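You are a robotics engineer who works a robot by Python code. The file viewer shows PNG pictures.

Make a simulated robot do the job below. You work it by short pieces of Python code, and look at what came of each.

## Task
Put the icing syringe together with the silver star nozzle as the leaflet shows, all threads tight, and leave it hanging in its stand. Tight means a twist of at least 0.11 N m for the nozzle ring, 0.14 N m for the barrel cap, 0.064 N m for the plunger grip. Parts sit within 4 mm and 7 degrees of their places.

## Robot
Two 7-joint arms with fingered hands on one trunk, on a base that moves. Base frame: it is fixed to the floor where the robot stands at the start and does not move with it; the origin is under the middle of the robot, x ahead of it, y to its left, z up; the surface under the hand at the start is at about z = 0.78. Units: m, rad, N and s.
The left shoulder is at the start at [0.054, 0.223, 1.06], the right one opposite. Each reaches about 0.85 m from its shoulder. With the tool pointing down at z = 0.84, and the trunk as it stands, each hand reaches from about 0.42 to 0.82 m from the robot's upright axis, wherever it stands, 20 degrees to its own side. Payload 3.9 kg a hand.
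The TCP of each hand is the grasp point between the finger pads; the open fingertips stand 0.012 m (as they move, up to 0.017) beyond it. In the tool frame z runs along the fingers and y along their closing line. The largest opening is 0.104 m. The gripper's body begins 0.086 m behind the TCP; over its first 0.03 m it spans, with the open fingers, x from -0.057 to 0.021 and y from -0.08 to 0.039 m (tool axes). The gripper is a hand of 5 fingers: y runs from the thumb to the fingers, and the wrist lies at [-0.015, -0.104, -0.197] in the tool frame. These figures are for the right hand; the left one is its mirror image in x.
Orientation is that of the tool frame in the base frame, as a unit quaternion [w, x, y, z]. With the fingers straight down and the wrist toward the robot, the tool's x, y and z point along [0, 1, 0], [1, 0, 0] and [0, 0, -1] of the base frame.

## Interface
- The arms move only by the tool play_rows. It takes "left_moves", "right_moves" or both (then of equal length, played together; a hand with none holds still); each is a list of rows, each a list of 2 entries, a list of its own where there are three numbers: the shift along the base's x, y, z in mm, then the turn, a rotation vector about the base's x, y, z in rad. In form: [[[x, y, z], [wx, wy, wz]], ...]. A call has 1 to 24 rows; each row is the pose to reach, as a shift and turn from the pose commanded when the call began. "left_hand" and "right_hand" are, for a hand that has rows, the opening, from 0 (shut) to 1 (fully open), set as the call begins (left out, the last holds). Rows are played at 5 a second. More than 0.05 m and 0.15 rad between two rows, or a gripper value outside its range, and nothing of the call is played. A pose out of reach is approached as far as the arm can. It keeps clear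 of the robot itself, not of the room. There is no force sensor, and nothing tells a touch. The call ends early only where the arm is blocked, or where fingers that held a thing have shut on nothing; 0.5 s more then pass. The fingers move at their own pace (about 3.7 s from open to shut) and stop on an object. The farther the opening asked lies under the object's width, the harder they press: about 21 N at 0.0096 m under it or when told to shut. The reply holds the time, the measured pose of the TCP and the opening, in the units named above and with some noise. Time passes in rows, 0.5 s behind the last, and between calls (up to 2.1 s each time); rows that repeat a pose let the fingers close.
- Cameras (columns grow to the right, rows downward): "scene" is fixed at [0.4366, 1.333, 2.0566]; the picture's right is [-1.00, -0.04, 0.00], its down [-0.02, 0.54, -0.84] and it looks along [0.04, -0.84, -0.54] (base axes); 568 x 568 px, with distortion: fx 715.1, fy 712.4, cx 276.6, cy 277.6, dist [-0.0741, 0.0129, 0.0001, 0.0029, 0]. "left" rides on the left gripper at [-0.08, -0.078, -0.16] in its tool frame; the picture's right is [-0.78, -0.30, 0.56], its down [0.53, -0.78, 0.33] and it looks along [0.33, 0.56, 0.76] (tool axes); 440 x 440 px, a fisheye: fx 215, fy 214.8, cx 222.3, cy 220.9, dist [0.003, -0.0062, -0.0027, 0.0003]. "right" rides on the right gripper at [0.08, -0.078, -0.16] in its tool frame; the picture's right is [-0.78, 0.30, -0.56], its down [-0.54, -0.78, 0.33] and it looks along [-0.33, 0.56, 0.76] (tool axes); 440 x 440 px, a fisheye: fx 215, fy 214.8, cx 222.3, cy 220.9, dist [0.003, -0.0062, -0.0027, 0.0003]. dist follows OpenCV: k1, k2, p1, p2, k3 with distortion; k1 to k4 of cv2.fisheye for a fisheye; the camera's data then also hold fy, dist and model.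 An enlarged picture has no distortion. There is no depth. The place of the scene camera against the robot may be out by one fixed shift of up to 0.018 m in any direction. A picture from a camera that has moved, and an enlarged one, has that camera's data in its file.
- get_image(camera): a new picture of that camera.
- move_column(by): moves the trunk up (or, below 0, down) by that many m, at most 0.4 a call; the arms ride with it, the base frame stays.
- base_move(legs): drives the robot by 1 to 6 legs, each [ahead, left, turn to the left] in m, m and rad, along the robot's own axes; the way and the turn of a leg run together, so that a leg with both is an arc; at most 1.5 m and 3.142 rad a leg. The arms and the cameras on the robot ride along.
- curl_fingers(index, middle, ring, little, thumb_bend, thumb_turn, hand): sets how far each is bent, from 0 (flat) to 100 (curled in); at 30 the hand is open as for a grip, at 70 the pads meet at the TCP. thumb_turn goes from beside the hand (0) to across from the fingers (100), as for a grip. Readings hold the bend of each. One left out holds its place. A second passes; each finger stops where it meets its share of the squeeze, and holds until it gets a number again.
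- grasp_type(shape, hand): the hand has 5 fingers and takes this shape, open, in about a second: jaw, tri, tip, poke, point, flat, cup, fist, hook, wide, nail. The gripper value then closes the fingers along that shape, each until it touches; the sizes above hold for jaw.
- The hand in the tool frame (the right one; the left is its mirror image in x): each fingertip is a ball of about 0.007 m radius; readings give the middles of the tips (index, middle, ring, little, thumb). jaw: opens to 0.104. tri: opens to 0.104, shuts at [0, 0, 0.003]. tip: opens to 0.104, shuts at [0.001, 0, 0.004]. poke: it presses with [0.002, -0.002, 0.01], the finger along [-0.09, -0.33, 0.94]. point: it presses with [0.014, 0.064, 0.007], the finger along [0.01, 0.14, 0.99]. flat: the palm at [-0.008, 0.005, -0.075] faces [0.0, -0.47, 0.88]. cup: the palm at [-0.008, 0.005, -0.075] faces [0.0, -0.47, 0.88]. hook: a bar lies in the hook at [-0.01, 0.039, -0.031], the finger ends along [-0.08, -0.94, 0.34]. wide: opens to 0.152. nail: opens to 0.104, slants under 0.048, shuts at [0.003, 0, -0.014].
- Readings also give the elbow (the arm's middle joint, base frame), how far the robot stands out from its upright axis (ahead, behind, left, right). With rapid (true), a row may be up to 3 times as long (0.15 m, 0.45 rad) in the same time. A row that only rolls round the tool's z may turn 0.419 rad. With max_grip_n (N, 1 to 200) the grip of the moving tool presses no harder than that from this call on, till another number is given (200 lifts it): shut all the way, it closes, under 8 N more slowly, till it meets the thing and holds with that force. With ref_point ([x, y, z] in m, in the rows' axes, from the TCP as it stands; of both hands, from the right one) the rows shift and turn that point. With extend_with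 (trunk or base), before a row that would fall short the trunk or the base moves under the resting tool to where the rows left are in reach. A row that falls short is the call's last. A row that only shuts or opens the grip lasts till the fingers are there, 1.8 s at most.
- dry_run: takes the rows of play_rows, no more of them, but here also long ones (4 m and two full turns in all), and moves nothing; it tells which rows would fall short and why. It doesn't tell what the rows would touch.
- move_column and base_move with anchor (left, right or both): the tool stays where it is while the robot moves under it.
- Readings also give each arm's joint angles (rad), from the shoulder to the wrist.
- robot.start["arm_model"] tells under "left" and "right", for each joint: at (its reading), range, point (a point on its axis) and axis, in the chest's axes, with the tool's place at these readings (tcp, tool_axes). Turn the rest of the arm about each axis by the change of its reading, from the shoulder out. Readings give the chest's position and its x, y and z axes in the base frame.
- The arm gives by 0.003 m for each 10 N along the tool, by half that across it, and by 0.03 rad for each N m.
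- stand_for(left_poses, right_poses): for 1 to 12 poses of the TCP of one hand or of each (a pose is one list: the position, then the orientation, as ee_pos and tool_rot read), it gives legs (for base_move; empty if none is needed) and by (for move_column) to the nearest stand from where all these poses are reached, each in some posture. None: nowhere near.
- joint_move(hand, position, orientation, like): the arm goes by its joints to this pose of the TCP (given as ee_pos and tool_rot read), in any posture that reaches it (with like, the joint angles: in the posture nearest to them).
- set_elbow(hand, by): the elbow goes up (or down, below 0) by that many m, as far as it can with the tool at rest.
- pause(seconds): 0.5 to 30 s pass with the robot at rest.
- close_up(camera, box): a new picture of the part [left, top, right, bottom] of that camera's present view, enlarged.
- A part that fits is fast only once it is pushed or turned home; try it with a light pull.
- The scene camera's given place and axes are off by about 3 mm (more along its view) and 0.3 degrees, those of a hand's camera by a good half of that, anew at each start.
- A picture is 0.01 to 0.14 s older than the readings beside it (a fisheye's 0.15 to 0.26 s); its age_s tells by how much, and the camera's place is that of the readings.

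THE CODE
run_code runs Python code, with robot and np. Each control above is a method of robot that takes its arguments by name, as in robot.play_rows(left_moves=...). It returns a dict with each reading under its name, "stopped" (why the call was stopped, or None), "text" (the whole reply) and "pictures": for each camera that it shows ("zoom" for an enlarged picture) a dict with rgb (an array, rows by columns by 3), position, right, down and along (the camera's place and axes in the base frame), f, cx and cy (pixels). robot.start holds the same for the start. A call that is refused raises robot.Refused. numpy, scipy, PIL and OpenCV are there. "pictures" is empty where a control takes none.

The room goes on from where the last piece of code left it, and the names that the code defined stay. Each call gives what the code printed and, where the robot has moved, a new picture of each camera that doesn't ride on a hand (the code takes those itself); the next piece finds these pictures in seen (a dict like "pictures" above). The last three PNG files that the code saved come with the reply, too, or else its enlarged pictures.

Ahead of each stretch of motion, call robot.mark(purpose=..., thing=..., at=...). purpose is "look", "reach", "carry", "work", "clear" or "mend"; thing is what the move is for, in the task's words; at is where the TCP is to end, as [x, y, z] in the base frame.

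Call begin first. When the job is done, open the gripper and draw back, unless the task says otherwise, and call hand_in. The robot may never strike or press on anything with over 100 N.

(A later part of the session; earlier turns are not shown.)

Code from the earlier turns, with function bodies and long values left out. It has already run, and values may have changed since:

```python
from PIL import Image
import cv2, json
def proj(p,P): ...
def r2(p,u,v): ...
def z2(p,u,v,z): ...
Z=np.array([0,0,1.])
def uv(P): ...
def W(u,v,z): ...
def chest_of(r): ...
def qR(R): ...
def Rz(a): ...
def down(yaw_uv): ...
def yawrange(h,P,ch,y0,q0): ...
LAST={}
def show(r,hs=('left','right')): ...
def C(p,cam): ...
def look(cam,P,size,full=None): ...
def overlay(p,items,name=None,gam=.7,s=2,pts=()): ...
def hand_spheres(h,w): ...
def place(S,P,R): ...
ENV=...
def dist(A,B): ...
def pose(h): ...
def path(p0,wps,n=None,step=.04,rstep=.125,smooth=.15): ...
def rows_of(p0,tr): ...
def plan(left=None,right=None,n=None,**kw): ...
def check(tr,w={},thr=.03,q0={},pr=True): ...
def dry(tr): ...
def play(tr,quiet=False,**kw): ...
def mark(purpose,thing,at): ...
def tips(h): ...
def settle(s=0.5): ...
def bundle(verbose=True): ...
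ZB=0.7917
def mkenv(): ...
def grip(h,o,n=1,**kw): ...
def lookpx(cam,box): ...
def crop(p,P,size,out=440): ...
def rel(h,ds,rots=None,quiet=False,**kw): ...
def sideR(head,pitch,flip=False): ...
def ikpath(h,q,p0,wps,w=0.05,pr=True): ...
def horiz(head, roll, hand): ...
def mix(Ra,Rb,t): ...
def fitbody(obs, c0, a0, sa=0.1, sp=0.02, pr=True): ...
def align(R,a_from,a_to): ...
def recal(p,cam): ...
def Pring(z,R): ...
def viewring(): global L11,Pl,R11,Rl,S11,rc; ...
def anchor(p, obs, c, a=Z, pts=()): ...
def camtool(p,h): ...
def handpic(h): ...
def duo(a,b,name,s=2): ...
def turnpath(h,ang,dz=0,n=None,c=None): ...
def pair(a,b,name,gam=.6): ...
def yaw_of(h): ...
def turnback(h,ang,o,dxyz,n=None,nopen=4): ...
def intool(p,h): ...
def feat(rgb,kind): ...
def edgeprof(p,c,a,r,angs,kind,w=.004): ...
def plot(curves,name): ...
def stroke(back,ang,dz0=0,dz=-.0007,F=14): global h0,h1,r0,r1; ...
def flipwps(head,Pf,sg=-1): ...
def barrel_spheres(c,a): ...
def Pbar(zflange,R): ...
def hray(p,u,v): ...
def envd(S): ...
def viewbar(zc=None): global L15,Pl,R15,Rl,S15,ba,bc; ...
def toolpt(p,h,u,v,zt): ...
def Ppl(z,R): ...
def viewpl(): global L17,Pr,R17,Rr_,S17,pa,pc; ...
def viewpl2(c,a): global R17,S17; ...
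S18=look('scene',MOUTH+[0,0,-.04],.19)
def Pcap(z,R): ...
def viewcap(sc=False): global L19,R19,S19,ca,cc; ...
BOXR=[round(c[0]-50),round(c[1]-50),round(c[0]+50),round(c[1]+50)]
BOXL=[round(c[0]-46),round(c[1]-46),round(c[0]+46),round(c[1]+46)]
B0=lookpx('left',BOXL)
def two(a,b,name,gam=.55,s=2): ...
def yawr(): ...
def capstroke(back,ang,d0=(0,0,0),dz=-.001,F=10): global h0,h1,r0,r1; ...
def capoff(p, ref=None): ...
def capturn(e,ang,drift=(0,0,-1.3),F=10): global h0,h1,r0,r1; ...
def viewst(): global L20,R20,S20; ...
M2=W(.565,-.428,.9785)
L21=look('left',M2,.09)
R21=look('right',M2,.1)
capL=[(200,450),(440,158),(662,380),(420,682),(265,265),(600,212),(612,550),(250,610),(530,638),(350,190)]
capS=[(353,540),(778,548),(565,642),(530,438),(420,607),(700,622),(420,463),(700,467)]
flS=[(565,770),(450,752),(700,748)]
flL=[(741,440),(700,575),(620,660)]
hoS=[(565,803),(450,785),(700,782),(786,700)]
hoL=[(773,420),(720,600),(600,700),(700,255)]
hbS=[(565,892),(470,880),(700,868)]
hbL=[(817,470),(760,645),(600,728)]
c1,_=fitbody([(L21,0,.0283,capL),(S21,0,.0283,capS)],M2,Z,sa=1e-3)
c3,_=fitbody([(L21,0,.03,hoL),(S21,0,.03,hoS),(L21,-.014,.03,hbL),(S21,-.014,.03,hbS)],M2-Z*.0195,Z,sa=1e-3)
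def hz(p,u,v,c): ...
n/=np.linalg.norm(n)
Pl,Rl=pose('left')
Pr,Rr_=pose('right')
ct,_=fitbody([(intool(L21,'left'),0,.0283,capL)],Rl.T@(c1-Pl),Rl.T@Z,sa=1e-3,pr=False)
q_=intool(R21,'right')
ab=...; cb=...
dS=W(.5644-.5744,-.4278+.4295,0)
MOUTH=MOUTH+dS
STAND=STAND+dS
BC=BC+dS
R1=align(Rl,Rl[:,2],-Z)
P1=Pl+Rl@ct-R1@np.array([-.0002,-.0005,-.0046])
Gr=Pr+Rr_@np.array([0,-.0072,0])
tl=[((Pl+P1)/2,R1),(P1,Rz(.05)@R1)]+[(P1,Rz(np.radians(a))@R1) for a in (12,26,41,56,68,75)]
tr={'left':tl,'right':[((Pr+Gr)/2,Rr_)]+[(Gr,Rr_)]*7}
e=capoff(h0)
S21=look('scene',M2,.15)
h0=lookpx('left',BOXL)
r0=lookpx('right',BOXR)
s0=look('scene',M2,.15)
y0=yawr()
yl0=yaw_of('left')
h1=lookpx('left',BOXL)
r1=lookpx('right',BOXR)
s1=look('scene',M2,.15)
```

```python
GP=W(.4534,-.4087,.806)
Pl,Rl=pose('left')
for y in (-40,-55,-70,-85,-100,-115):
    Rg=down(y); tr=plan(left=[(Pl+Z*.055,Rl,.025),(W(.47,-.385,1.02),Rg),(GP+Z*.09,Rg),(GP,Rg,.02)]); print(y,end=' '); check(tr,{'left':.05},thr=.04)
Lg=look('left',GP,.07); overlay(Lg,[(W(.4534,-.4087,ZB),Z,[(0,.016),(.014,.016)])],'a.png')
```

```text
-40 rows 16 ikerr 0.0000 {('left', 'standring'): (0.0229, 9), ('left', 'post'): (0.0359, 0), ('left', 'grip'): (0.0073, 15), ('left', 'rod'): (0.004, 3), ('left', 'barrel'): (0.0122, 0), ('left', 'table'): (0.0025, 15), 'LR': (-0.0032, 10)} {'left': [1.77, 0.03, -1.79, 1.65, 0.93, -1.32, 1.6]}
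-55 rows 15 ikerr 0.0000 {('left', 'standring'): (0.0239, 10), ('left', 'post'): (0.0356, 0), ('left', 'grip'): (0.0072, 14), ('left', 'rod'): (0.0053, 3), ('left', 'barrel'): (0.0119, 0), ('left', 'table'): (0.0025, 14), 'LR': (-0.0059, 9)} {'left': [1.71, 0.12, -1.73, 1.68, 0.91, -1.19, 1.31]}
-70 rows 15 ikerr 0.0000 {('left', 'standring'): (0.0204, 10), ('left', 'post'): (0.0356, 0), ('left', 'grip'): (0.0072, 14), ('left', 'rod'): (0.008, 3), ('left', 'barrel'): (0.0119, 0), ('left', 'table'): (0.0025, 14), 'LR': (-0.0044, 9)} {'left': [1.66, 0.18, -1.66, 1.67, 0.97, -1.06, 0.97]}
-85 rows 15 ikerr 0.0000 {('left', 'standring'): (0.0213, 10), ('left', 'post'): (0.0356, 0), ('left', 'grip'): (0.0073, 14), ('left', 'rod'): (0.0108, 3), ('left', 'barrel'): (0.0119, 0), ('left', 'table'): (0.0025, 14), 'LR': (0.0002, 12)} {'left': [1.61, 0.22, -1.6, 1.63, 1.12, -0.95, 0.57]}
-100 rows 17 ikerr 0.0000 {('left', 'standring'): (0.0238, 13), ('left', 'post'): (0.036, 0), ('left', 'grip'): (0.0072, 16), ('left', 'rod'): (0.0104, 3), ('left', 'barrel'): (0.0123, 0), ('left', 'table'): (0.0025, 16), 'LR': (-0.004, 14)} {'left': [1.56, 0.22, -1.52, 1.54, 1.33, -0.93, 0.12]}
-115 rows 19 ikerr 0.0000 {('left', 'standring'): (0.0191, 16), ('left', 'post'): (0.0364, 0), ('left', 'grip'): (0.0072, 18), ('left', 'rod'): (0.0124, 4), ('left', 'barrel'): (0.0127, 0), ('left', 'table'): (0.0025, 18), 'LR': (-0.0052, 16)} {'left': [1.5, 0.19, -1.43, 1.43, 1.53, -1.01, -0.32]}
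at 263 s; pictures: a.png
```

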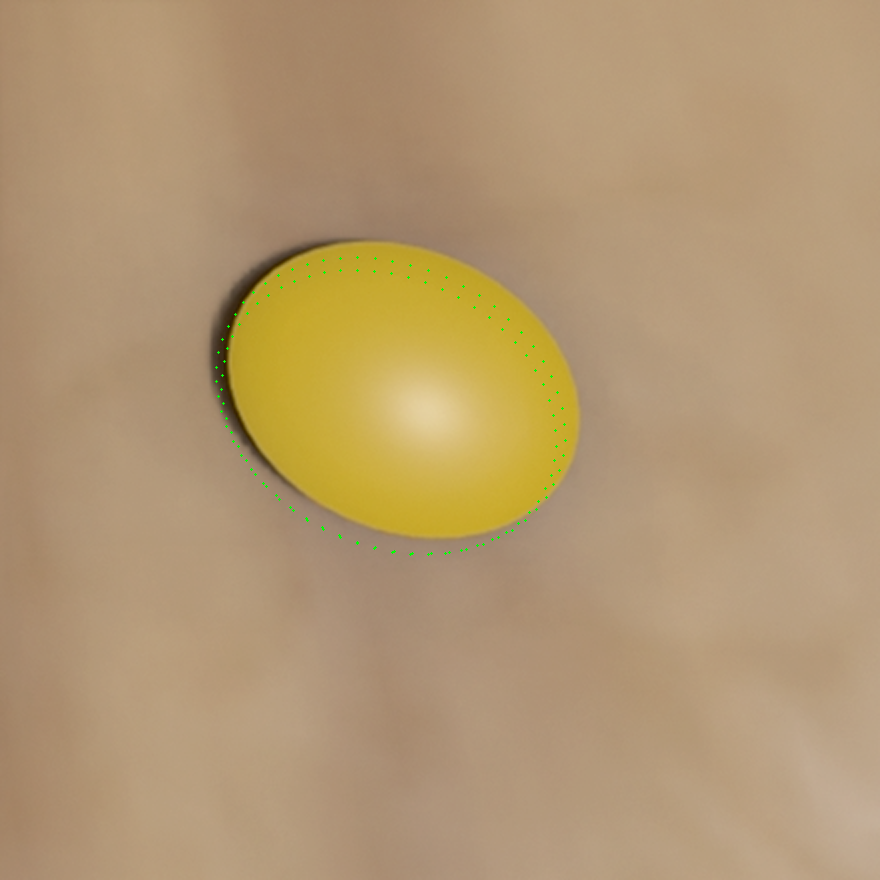

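```python
Pr,Rr_=pose('right'); SR=place(hand_spheres('right',.036),Pr,Rr_)
for y in (-25,-40,-55,-70,-85):
    Rg=down(y); print(y,[round(dist(place(hand_spheres('left',.046),GP+W(0,dv,dz),Rg),SR),3) for dv,dz in ((0,0),(0,.02),(.02,.04),(.04,.08),(.05,.14),(.04,.2))])
Rw=sideR(55,0)
for back,z in ((.05,.92),(.05,.96),(.05,1.0),(.07,1.0)):
  Pw=np.r_[MOUTH[:2],z]-Rw[:,2]*back; SR2=place(hand_spheres('right',.04),Pw,Rw)
  for y in (-40,-55,-70):
    Rg=down(y); print(back,z,y,[round(dist(place(hand_spheres('left',.046),GP+W(0,dv,dz),Rg),SR2),3) for dv,dz in ((0,0),(0,.02),(.02,.04),(.03,.08),(.03,.14),(.03,.2))])
```

```text
-25 [0.01, 0.019, 0.029, 0.033, 0.059, 0.082]
-40 [0.029, 0.02, 0.026, 0.028, 0.055, 0.08]
-55 [0.023, 0.016, 0.023, 0.026, 0.052, 0.08]
-70 [0.017, 0.008, 0.023, 0.026, 0.051, 0.078]
-85 [0.013, 0.002, 0.017, 0.03, 0.053, 0.072]
0.05 0.92 -40 [0.032, 0.024, 0.03, 0.03, 0.052, 0.088]
0.05 0.92 -55 [0.029, 0.022, 0.027, 0.025, 0.048, 0.088]
0.05 0.92 -70 [0.021, 0.015, 0.028, 0.027, 0.048, 0.088]
0.05 0.96 -40 [0.056, 0.042, 0.045, 0.039, 0.036, 0.061]
0.05 0.96 -55 [0.054, 0.04, 0.043, 0.034, 0.031, 0.06]
0.05 0.96 -70 [0.049, 0.033, 0.038, 0.035, 0.032, 0.06]
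0.05 1.0 -40 [0.069, 0.067, 0.066, 0.051, 0.032, 0.043]
0.05 1.0 -55 [0.078, 0.067, 0.065, 0.05, 0.026, 0.039]
0.05 1.0 -70 [0.077, 0.066, 0.06, 0.047, 0.028, 0.039]
0.07 1.0 -40 [0.086, 0.074, 0.07, 0.057, 0.045, 0.055]
0.07 1.0 -55 [0.086, 0.074, 0.07, 0.058, 0.036, 0.048]
0.07 1.0 -70 [0.086, 0.072, 0.069, 0.056, 0.033, 0.045]
at 263 s; pictures: none, as the robot has not moved
```

```python
Rg=down(-43); Pl,Rl=pose('left')
wl=[(Pl+Z*.058,Rl,.025),(W(.49,-.35,1.035),mix(Rl,Rg,.6)),(GP+W(0,.05,.12),Rg),(GP+W(0,.018,.04),Rg,.028)]
tl=[(Pl,Rl)]*2+path((Pl,Rl),wl); tr={'left':tl}; check(tr,{'left':.06},thr=.04)
dry({'left':tl+path(tl[-1],[(GP,Rg,.015)])})
```

```text
rows 15 ikerr 0.0000 {('left', 'standring'): (0.0104, 1), ('left', 'post'): (0.0241, 1), ('left', 'grip'): (0.0272, 14), ('left', 'rod'): (0.0052, 5), ('left', 'barrel'): (0.0058, 0), 'LR': (0.0176, 0)} {'left': [1.86, 0.1, -1.76, 1.75, 1.01, -1.31, 1.55]}
every row is in reach
left fingertips at the last pose, as now bent (base frame): [[0.272, -0.582, 0.802], [0.288, -0.575, 0.802], [0.288, -0.536, 0.871], [0.298, -0.53, 0.876], [0.249, -0.521, 0.803]]
at 263 s; pictures: scene
```

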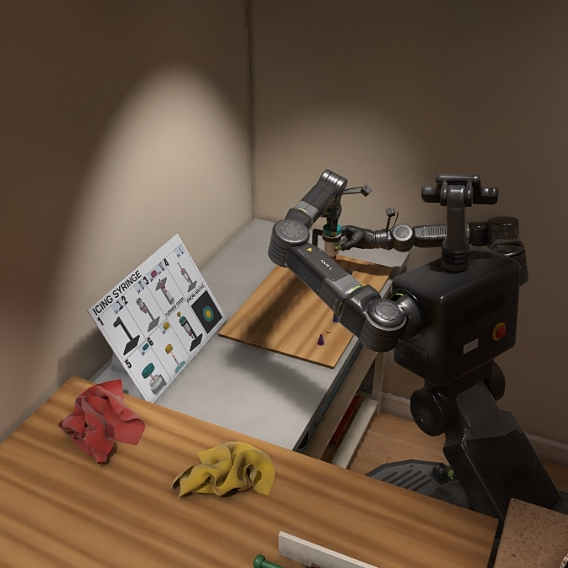

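```python
wl=[(Pl+Z*.07,Rl,.025),(W(.49,-.35,1.04),mix(Rl,Rg,.6)),(GP+W(0,.05,.12),Rg),(GP+W(0,.016,.04),Rg,.028)]
tr={'left':[(Pl,Rl)]*3+path((Pl,Rl),wl)}; check(tr,{'left':.06},thr=.03)
mark('reach','plunger grip',GP)
play(tr,left_hand=0.58); settle(); print('right heading',yawr())
Lg2=look('left',GP,.1); overlay(Lg2,[(W(.4534,-.4087,ZB),Z,[(0,.016),(.014,.016)])],'a.png',pts=list(tips('left')))
Rg2=lookpx('right',BOXR); overlay(Rg2,[],'b.png')
f=robot.get_image(camera='right')['pictures']['right']; Image.fromarray(cv2.resize(f['rgb'],None,fx=2,fy=2)).save('c.png')
```

```text
rows 17 ikerr 0.0000 {('left', 'standring'): (0.0104, 2), ('left', 'post'): (0.0241, 2), ('left', 'grip'): (0.0276, 16), ('left', 'rod'): (0.0127, 0), ('left', 'barrel'): (0.0058, 0), 'LR': (0.0176, 0)} {'left': [1.86, 0.1, -1.76, 1.74, 1.01, -1.31, 1.55]}
t 267.4 stopped None
left uv [ 0.4521 -0.396   0.8444] z [ 0.001  0.003 -1.   ] y [ 0.724 -0.69  -0.002] w 0.0606 q [1.946, 0.077, -1.855, 1.744, 1.068, -1.22, 1.599] elb [ 0.523 -0.055  1.129] bend [47.0, 47.0, 95.0, 96.0, 47.0, 100.0]
 err mm [-1.3 -3.3 -1.6] mrad [  3.  -1. -11.]
right heading 55.06
at 268 s; pictures: scene, a.png, b.png, c.png
```

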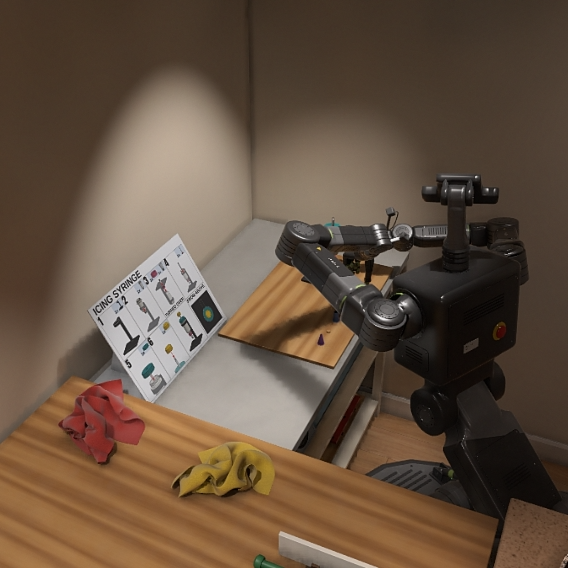

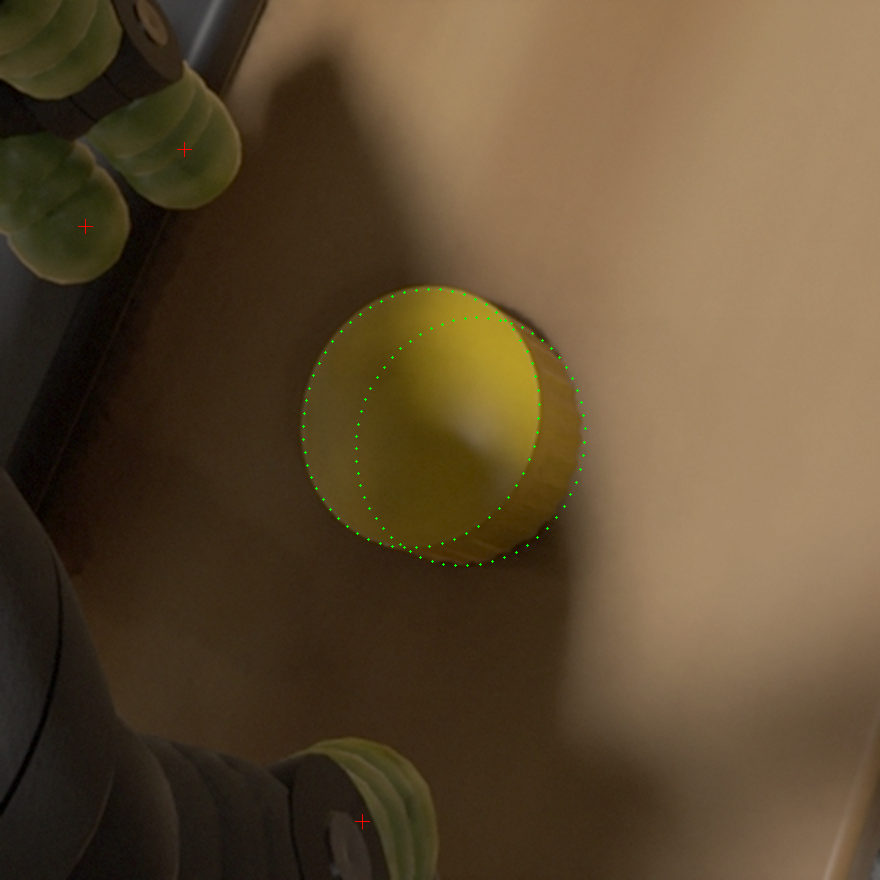

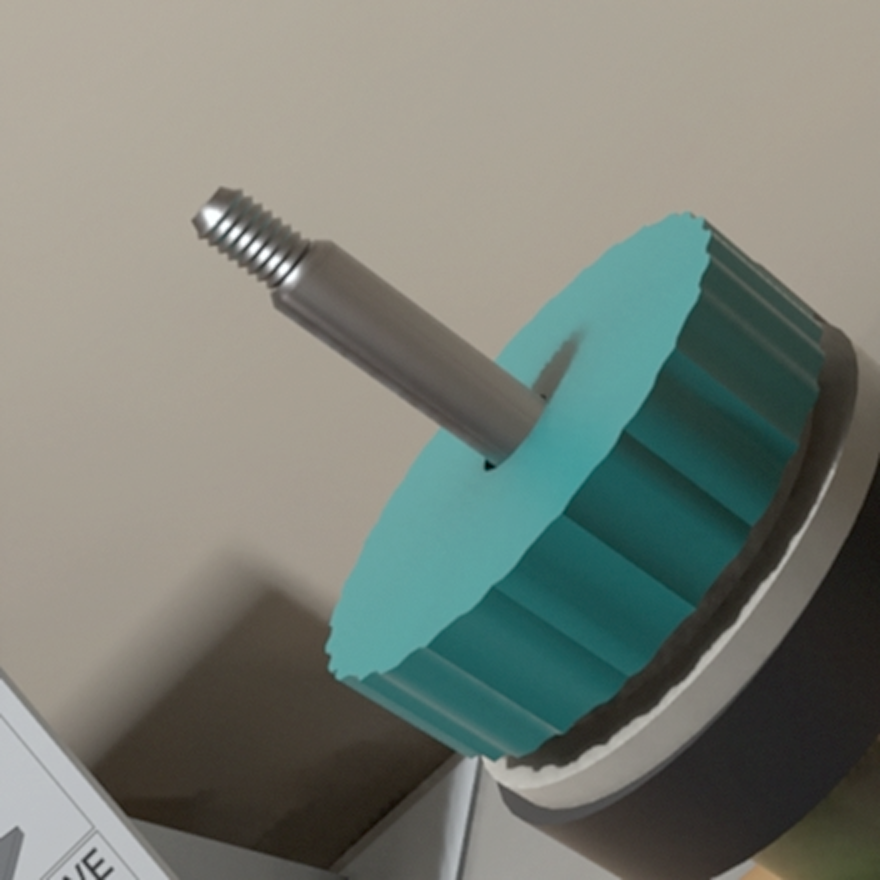

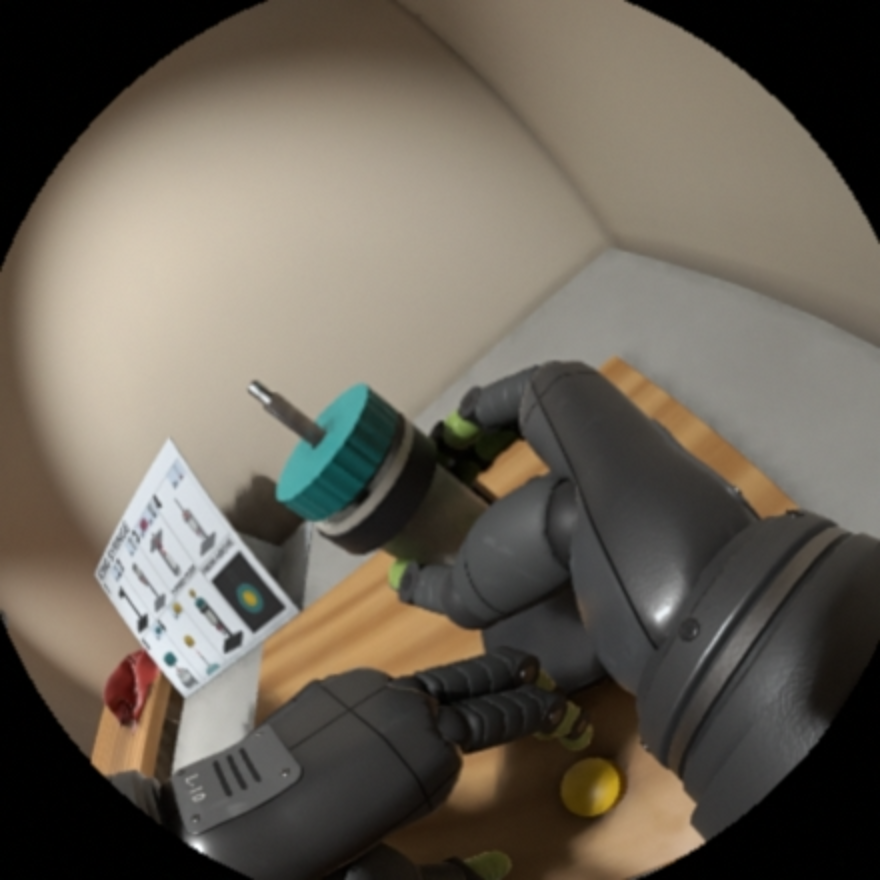

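```python
Pl,Rl=pose('left'); q_=intool(Lg2,'left')
rim=[(301,425),(430,286),(540,400),(410,549),(335,335),(515,325),(510,495),(330,510)]
gt,ga=fitbody([(q_,0,.0162,rim)],Rl.T@(GP-Pl),Rl.T@Z,sa=1e-3,sp=[.02,.02,.001],pr=False); print(gt.round(4),uv(Pl+Rl@gt))
print('foot edge',uv(z2(Lg2,265,0,ZB)),uv(z2(Lg2,40,510,ZB)))
Rg3=look('right',GP,.07); overlay(Rg3,[(Pl+Rl@gt,Z,[(0,.0162),(-.014,.016)])],'a.png')
```

```text
[-0.0094  0.011   0.039 ] [ 0.4536 -0.4098  0.8059]
foot edge [ 0.5095 -0.4612  0.7917] [ 0.5149 -0.3784  0.7917]
at 268 s; pictures: a.png
```

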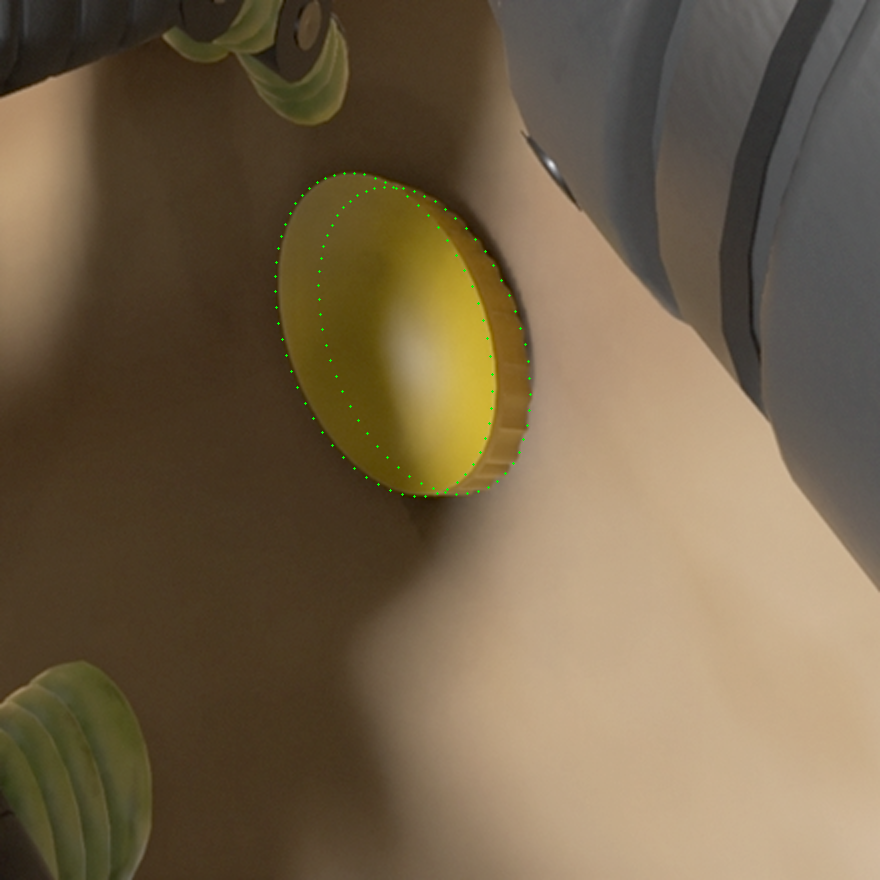

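```python
GR=Pl+Rl@gt; Pg=GR-Rg@np.array([0,-.0005,-.0012])
play(plan(left=[(Pg+W(0,.002,.02),Rg,.015),(Pg,Rg,.009)]),left_hand=0.4,max_grip_n=12); settle()
Lg2=look('left',GP,.08); overlay(Lg2,[(GR,Z,[(0,.0162),(-.014,.016)])],'a.png',gam=.55,pts=list(tips('left')))
overlay(intool(Lg2,'left'),[(np.array([0,-.0005,-.0012]),-Z,[(0,.0162),(-.014,.016)])],'b.png',gam=.55,pts=list(np.array(LAST['left_fingertips'])[[0,1,4]]))
```

```text
t 269.4 stopped None
left uv [ 0.4553 -0.4088  0.8054] z [ 0.  0. -1.] y [ 0.731 -0.683  0.   ] w 0.0398 q [1.862, 0.031, -1.897, 1.669, 0.991, -1.19, 1.621] elb [ 0.522 -0.071  1.1  ] bend [54.0, 54.0, 95.0, 96.0, 55.0, 100.0]
 err mm [1.3 1.4 0.7] mrad [ 0.  0. -1.]
at 270 s; pictures: scene, a.png, b.png
```

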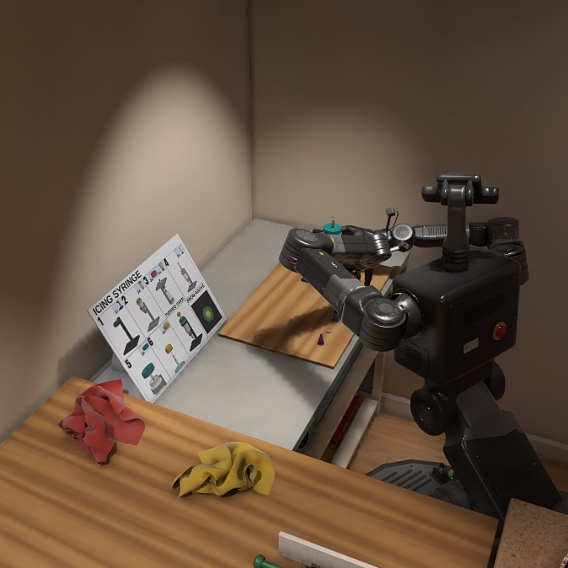

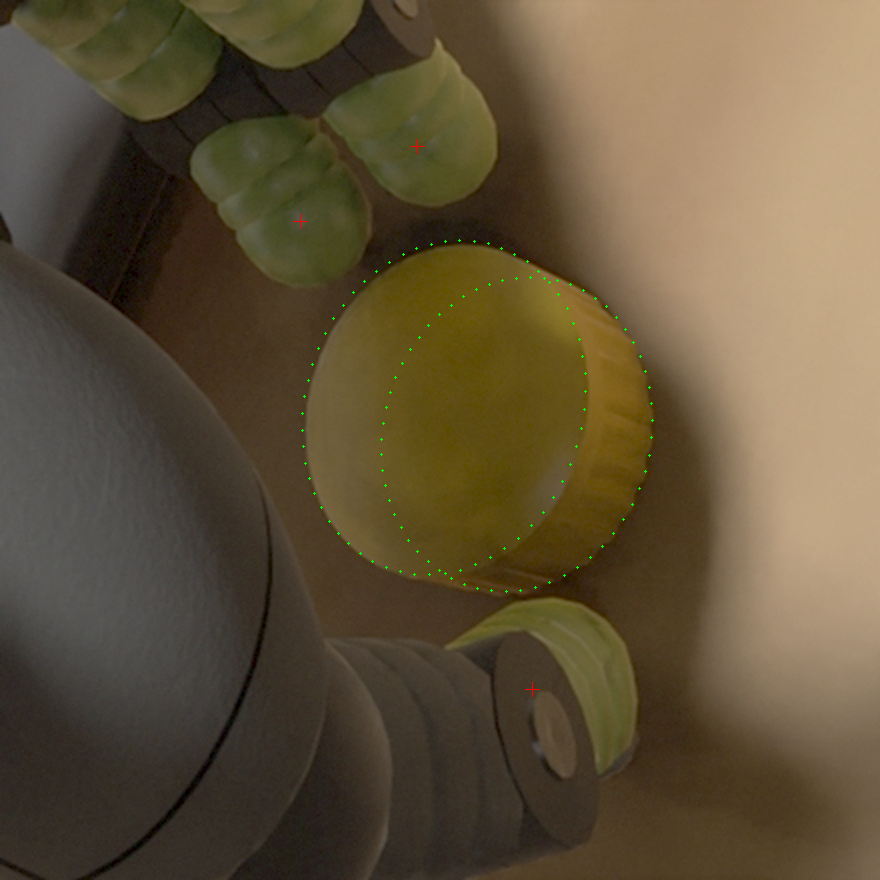

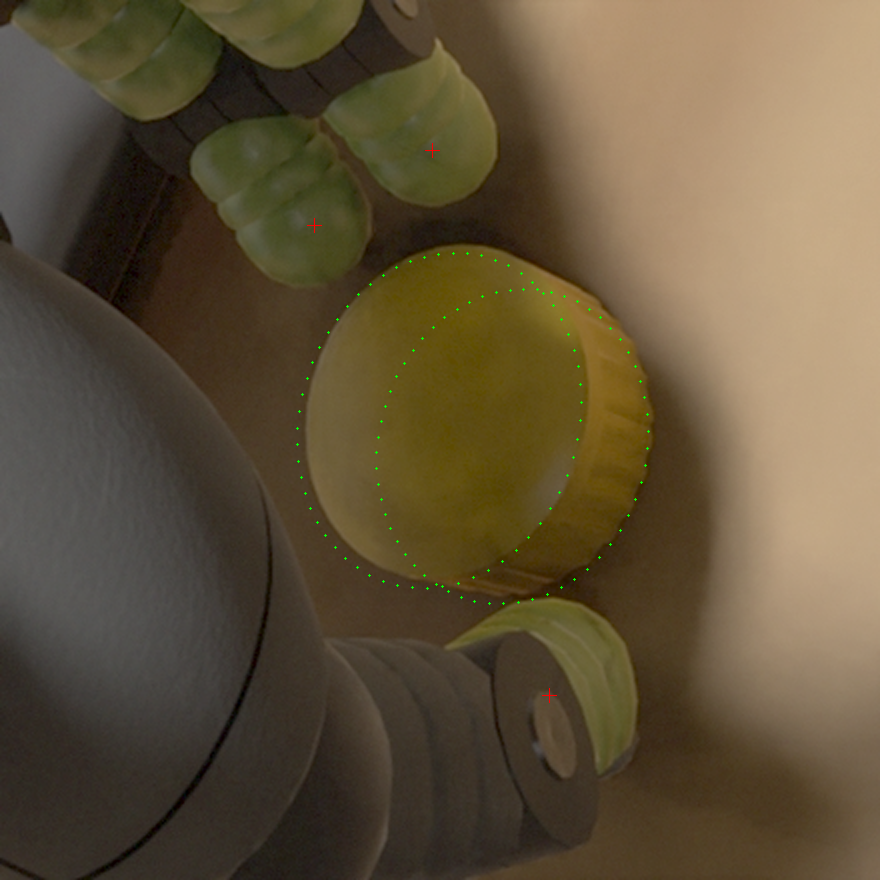

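```python
rel('left',[(-.6,-.8,-.8)]*4,left_hand=0,max_grip_n=12); print(np.array(LAST['left_fingertips'])[[0,1,4]].tolist())
f=robot.get_image(camera='left')['pictures']['left']; c=proj(C(f,'left'),GR-Z*.005)[0]; BOXG=[round(c[0]-36),round(c[1]-36),round(c[0]+36),round(c[1]+36)]
G0=lookpx('left',BOXG); overlay(intool(G0,'left'),[(np.array([0,-.0005,-.0012]),-Z,[(0,.0162),(-.014,.016)])],'a.png',gam=.55)
Pl,Rl=pose('left')
print(yawrange('left',np.r_[MOUTH[:2],1.03],chest_of(LAST),-55,np.array(LAST['left_joint angles'])),yawrange('left',np.r_[MOUTH[:2],1.06],chest_of(LAST),-55,np.array(LAST['left_joint angles'])))
```

```text
t 271.2 stopped None
left uv [ 0.4544 -0.409   0.8037] z [ 0.  0. -1.] y [ 0.731 -0.683  0.   ] w 0.0256 q [1.859, 0.03, -1.897, 1.667, 0.988, -1.19, 1.621] elb [ 0.518 -0.072  1.098] bend [61.0, 61.0, 97.0, 98.0, 60.0, 100.0]
[[-0.0094, 0.0191, 0.0041], [0.0087, 0.0185, 0.0034], [-0.0002, -0.0205, 0.0028]]
([-130, 20], -0.16) ([-115, 5], -0.13)
at 271 s; pictures: scene, a.png
```

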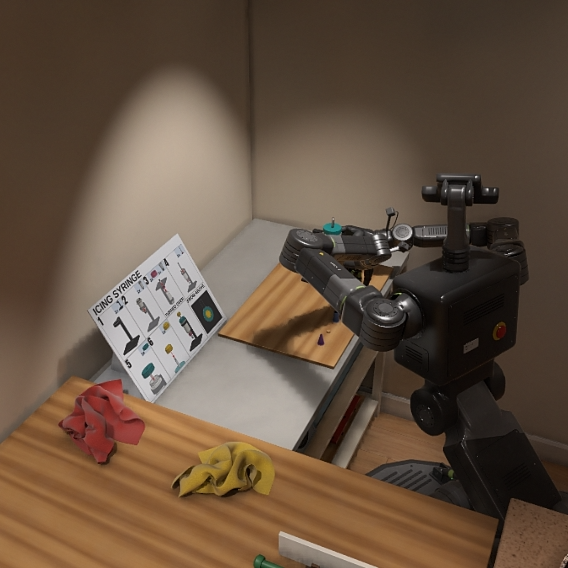

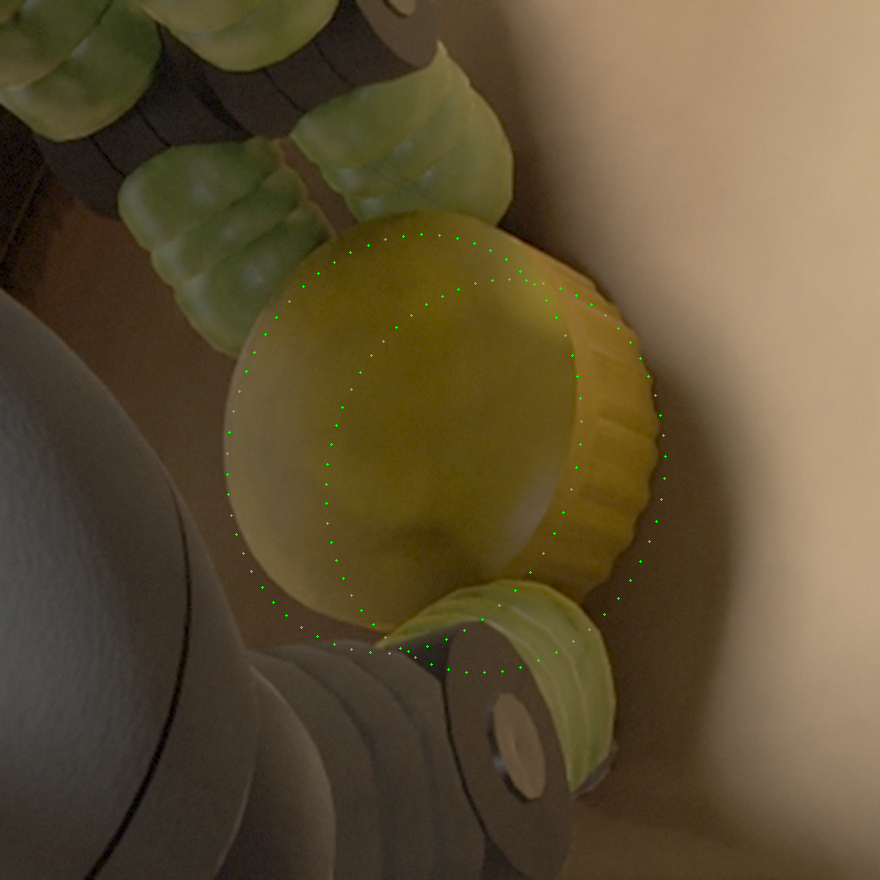

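```python
rim=[(223,440),(430,211),(578,400),(290,277),(545,270),(555,510),(290,595),(510,570)]
gt,ga=fitbody([(intool(G0,'left'),0,.0162,rim)],np.array([0,0,-.002]),Rl.T@Z,sa=1e-3,sp=[.02,.02,.0005],pr=False); print(gt.round(4))
gr_in_L=(gt,Rl.T@Z); PROF_G=[(0,.0162),(-.0135,.016)]
def Pgr(z,R): return np.r_[MOUTH[:2],z]-R@gr_in_L[0]
wl=[(Pl+W(0,.003,.025),Rg,.02),(GP+W(0,.05,.12),Rg),(W(.49,-.35,1.04),Rg),(Pgr(1.062,Rg),Rg,.03),(Pgr(1.038,Rg),Rg,.012)]
tr=plan(left=wl); ENV.pop('grip',None); check(tr)
mark('carry','plunger grip',wl[-1][0]); play(tr); settle()
PROF_T=[(.0045,.0283),(.04,.002),(.0295,.0041)]
def viewgr():
    global L22,R22,S22,gc,gax
    Pl,Rl=pose('left'); gc,gax=Pl+Rl@gr_in_L[0],Rl@gr_in_L[1]; it=[(gc,gax,PROF_G),(MOUTH,Z,PROF_T[:1])]; m=MOUTH+Z*.035
    L22=look('left',m,.08); overlay(L22,it,'a.png',gam=.55); R22=look('right',m,.07); overlay(R22,it,'b.png',gam=.55)
    S22=crop(look('scene',m,.15),m,.09); overlay(S22,it,'c.png',gam=.55)
viewgr()
```

```text
[-0.0011  0.0008 -0.0022]
rows 15 ikerr 0.0000 {('left', 'rod'): (0.0147, 14), ('left', 'table'): (0.0158, 0), 'LR': (0.0204, 2)} {'left': [2.09, 0.08, -1.57, 1.21, 1.38, -1.34, 0.96]}
t 274.6 stopped None
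left uv [ 0.5652 -0.4247  1.0369] z [ 0.  0. -1.] y [ 0.731 -0.683  0.   ] w 0.0239 q [2.147, 0.093, -1.642, 1.227, 1.454, -1.293, 0.963] elb [ 0.507 -0.043  1.194] bend [61.0, 62.0, 100.0, 100.0, 60.0, 100.0]
 err mm [0.5 1.7 1.1] mrad [ 0.  0. -1.]
at 275 s; pictures: scene, a.png, b.png, c.png
```

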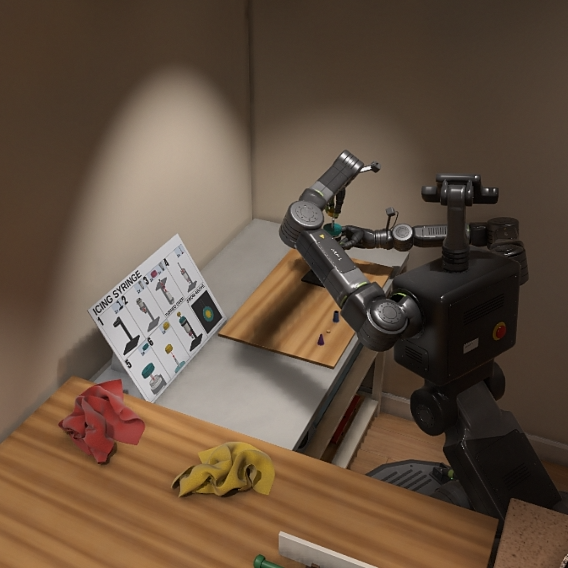

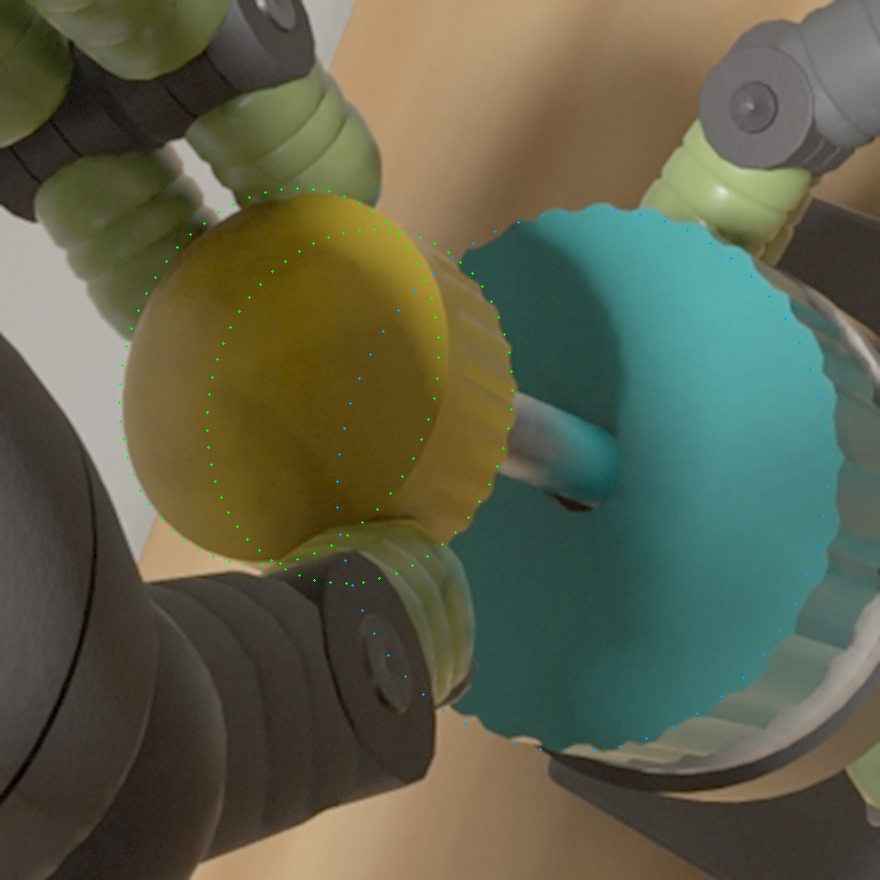

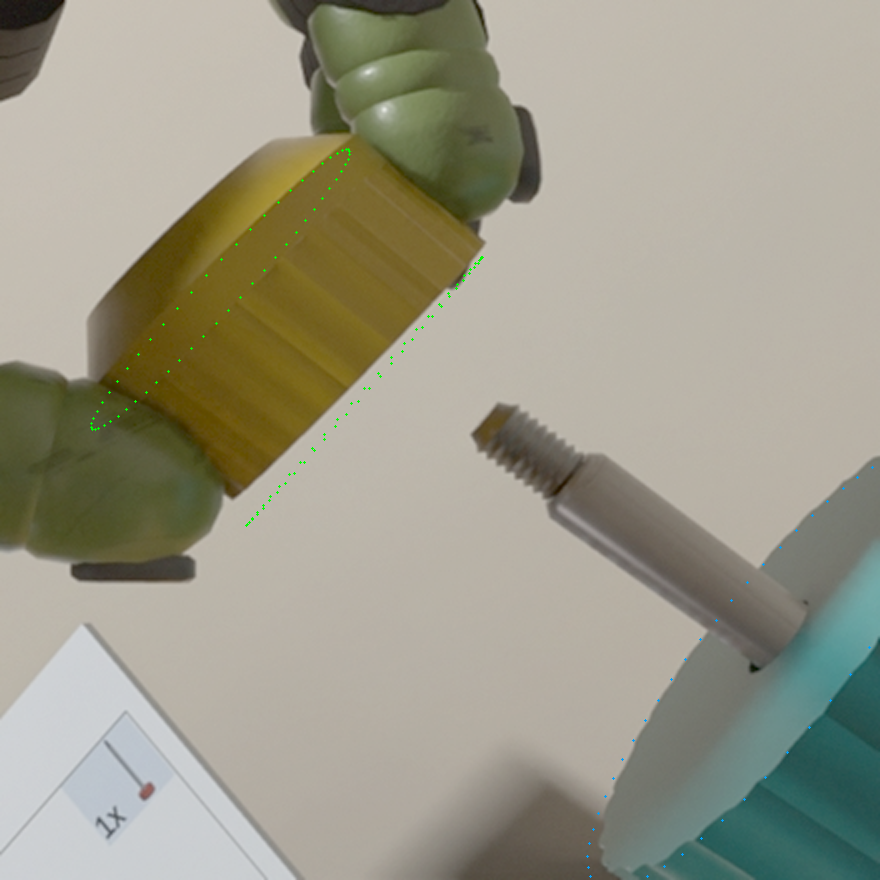

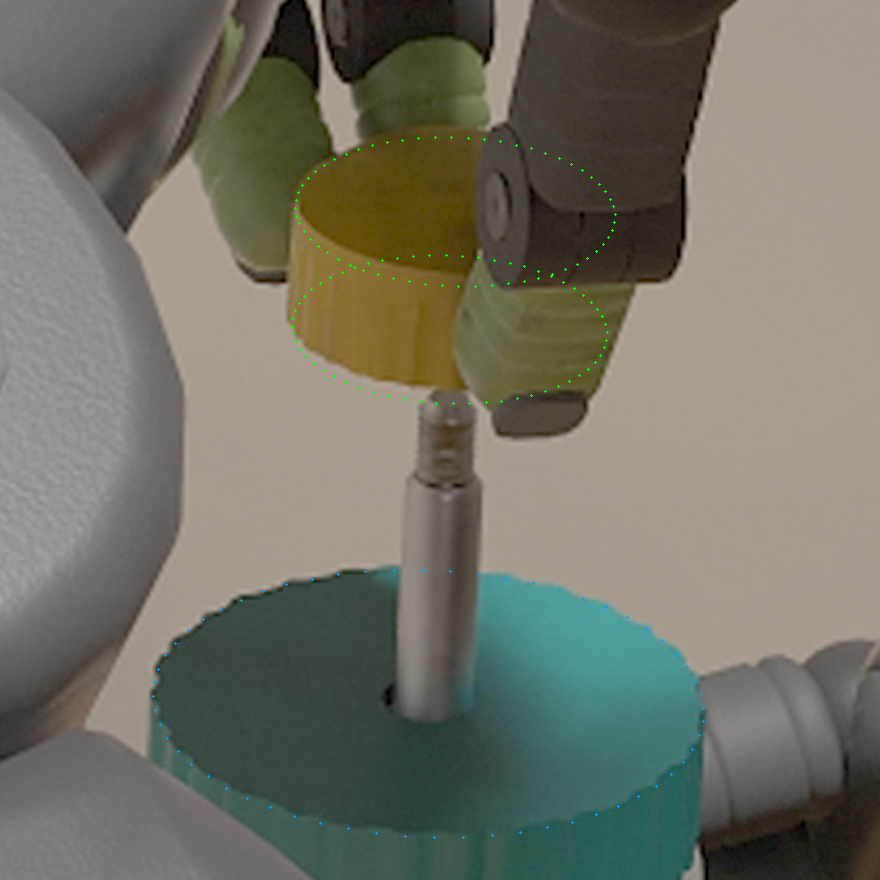

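```python
La=anchor(L22,[(.0045,.0283,[(600,204),(842,460),(470,250),(750,258),(790,635),(570,749),(455,708)])],MOUTH)
Sa=anchor(S22,[(.0045,.0283,[(152,692),(707,708),(430,837),(360,568),(250,805),(620,808)])],MOUTH)
rb,_=fitbody([(La,0,.0041,[(621,462),(598,424),(590,507)]),(Sa,0,.0041,[(394,703),(474,703),(434,722)])],MOUTH+Z*.0045,Z,sa=1e-3,sp=[.02,.02,1e-4])
Ra=anchor(R22,[],MOUTH,pts=[(rb,(782,635))])
def tri2(L):
    A=np.zeros((3,3)); b=np.zeros(3)
    for p,u,v in L:
        r=r2(p,u,v); o,d=r if isinstance(r,tuple) else (p['position'],r); d=d/np.linalg.norm(d); M=np.eye(3)-np.outer(d,d); A+=M; b+=M@o
    P=np.linalg.solve(A,b); print(uv(P),[((proj(p,P)[0]+.5)*2-.5-(u,v)).round(0).tolist() for p,u,v in L]); return P
tp=tri2([(Ra,487,418),(Sa,447,400)]); sh=tri2([(Ra,576,484),(Sa,444,480)]); print('rod axis',uv((tp-rb)/np.linalg.norm(tp-rb)))
og=[(La,0,.0162,[(122,400),(310,193),(448,345),(185,250),(405,225),(425,450),(180,532),(255,561)]),(La,-.0135,.0162,[(516,390),(490,495),(490,300)]),
    (Ra,0,.0162,[(352,134),(220,245)]),(Ra,-.0135,.0162,[(484,243),(232,497)]),(Sa,0,.0162,[(293,200),(430,271),(350,255)]),(Sa,-.0135,.0162,[(287,315),(430,386),(340,365)])]
c_,a_=fitbody(og,gc,gax,sa=.02); print('bottom - tip',uv(c_-a_*.0135-tp)*1e3)
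it=[(c_,a_,PROF_G+[(-.0135,.003)]),(rb,(tp-rb)/np.linalg.norm(tp-rb),[(0,.0041),(.01,.0041),(.025,.0041),(.035,.002)])]
overlay(La,it,'a.png',s=1.5); overlay(Ra,it,'b.png',s=1.5); overlay(Sa,it,'c.png',s=1.5)
```

```text
shift [14.2 -2.9] max 2.2
shift [0.6 0.9] max 4.7
c [ 0.5639 -0.4281  0.9829] a [-0.  0.  1.] rms px 2.0 mean 1.2
shift [ 16.1 -19.7] max 0.4
[ 0.5642 -0.4285  1.0179] [[-1.0, -1.0], [0.0, 0.0]]
[ 0.5641 -0.4285  1.0083] [[-2.0, -4.0], [1.0, 3.0]]
rod axis [ 0.0091 -0.0103  0.9999]
c [ 0.5635 -0.4261  1.0419] a [-0.01  -0.055  0.998] rms px 3.2 mean -0.6
bottom - tip [-0.5433  3.0742 10.4916]
at 275 s; pictures: a.png, b.png, c.png
```

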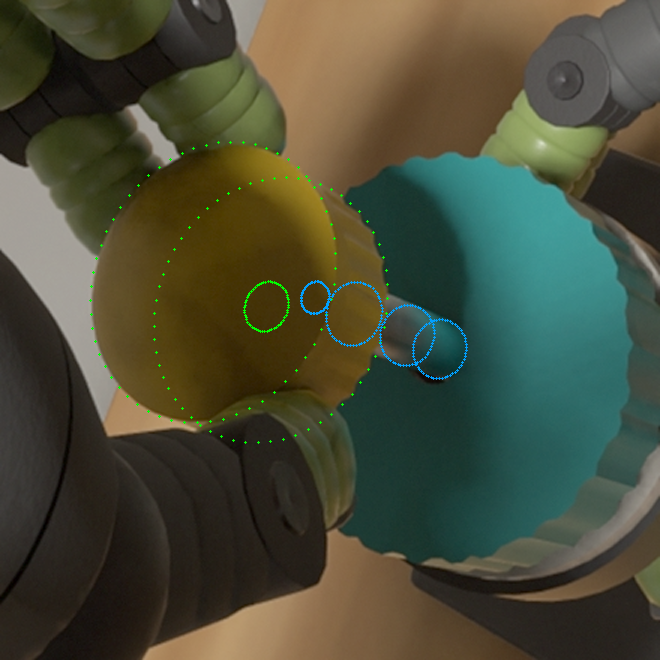

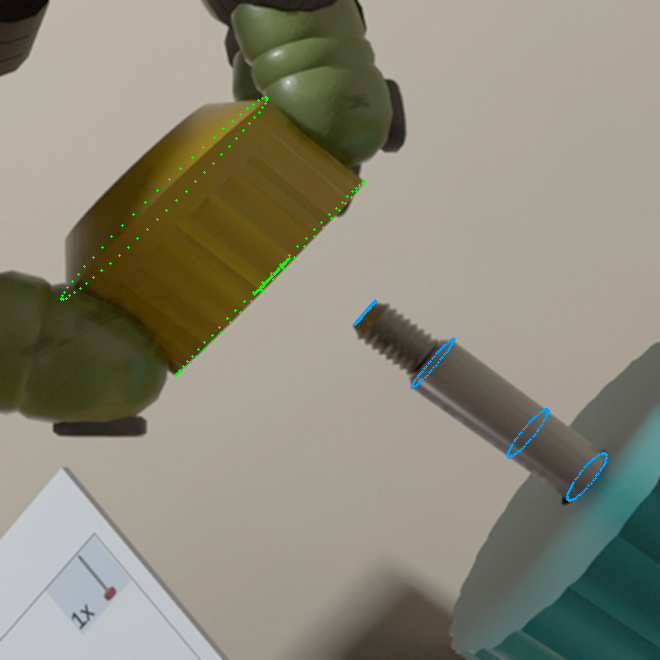

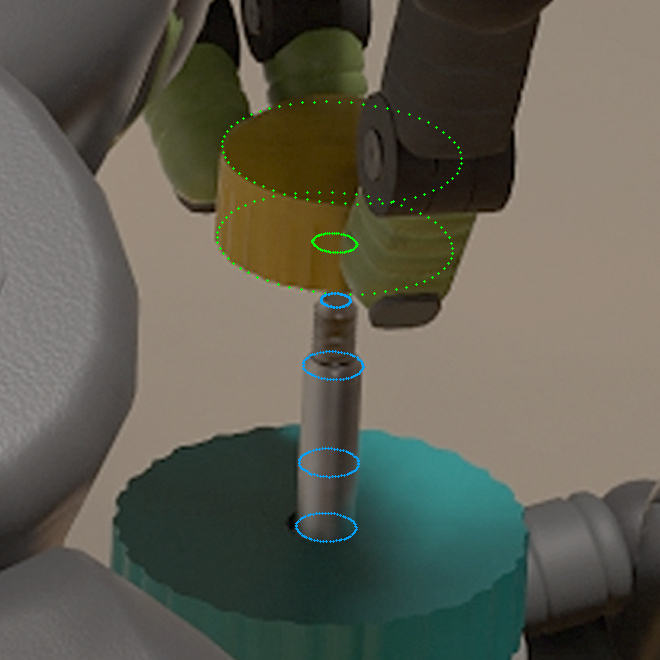

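```python
rel('left',[(.4,-1.5,-4),(.7,-2.6,-8.8)],rots=[(-.021,.006,0),(-.042,.012,0)]); settle(); viewgr()
```

```text
t 276.0 stopped None
left uv [ 0.5653 -0.4286  1.0275] z [-0.015 -0.045 -0.999] y [ 0.731 -0.682  0.019] w 0.0236 q [2.122, 0.12, -1.639, 1.267, 1.428, -1.246, 1.005] elb [ 0.513 -0.034  1.188] bend [61.0, 62.0, 100.0, 100.0, 60.0, 100.0]
at 276 s; pictures: scene, a.png, b.png, c.png
```

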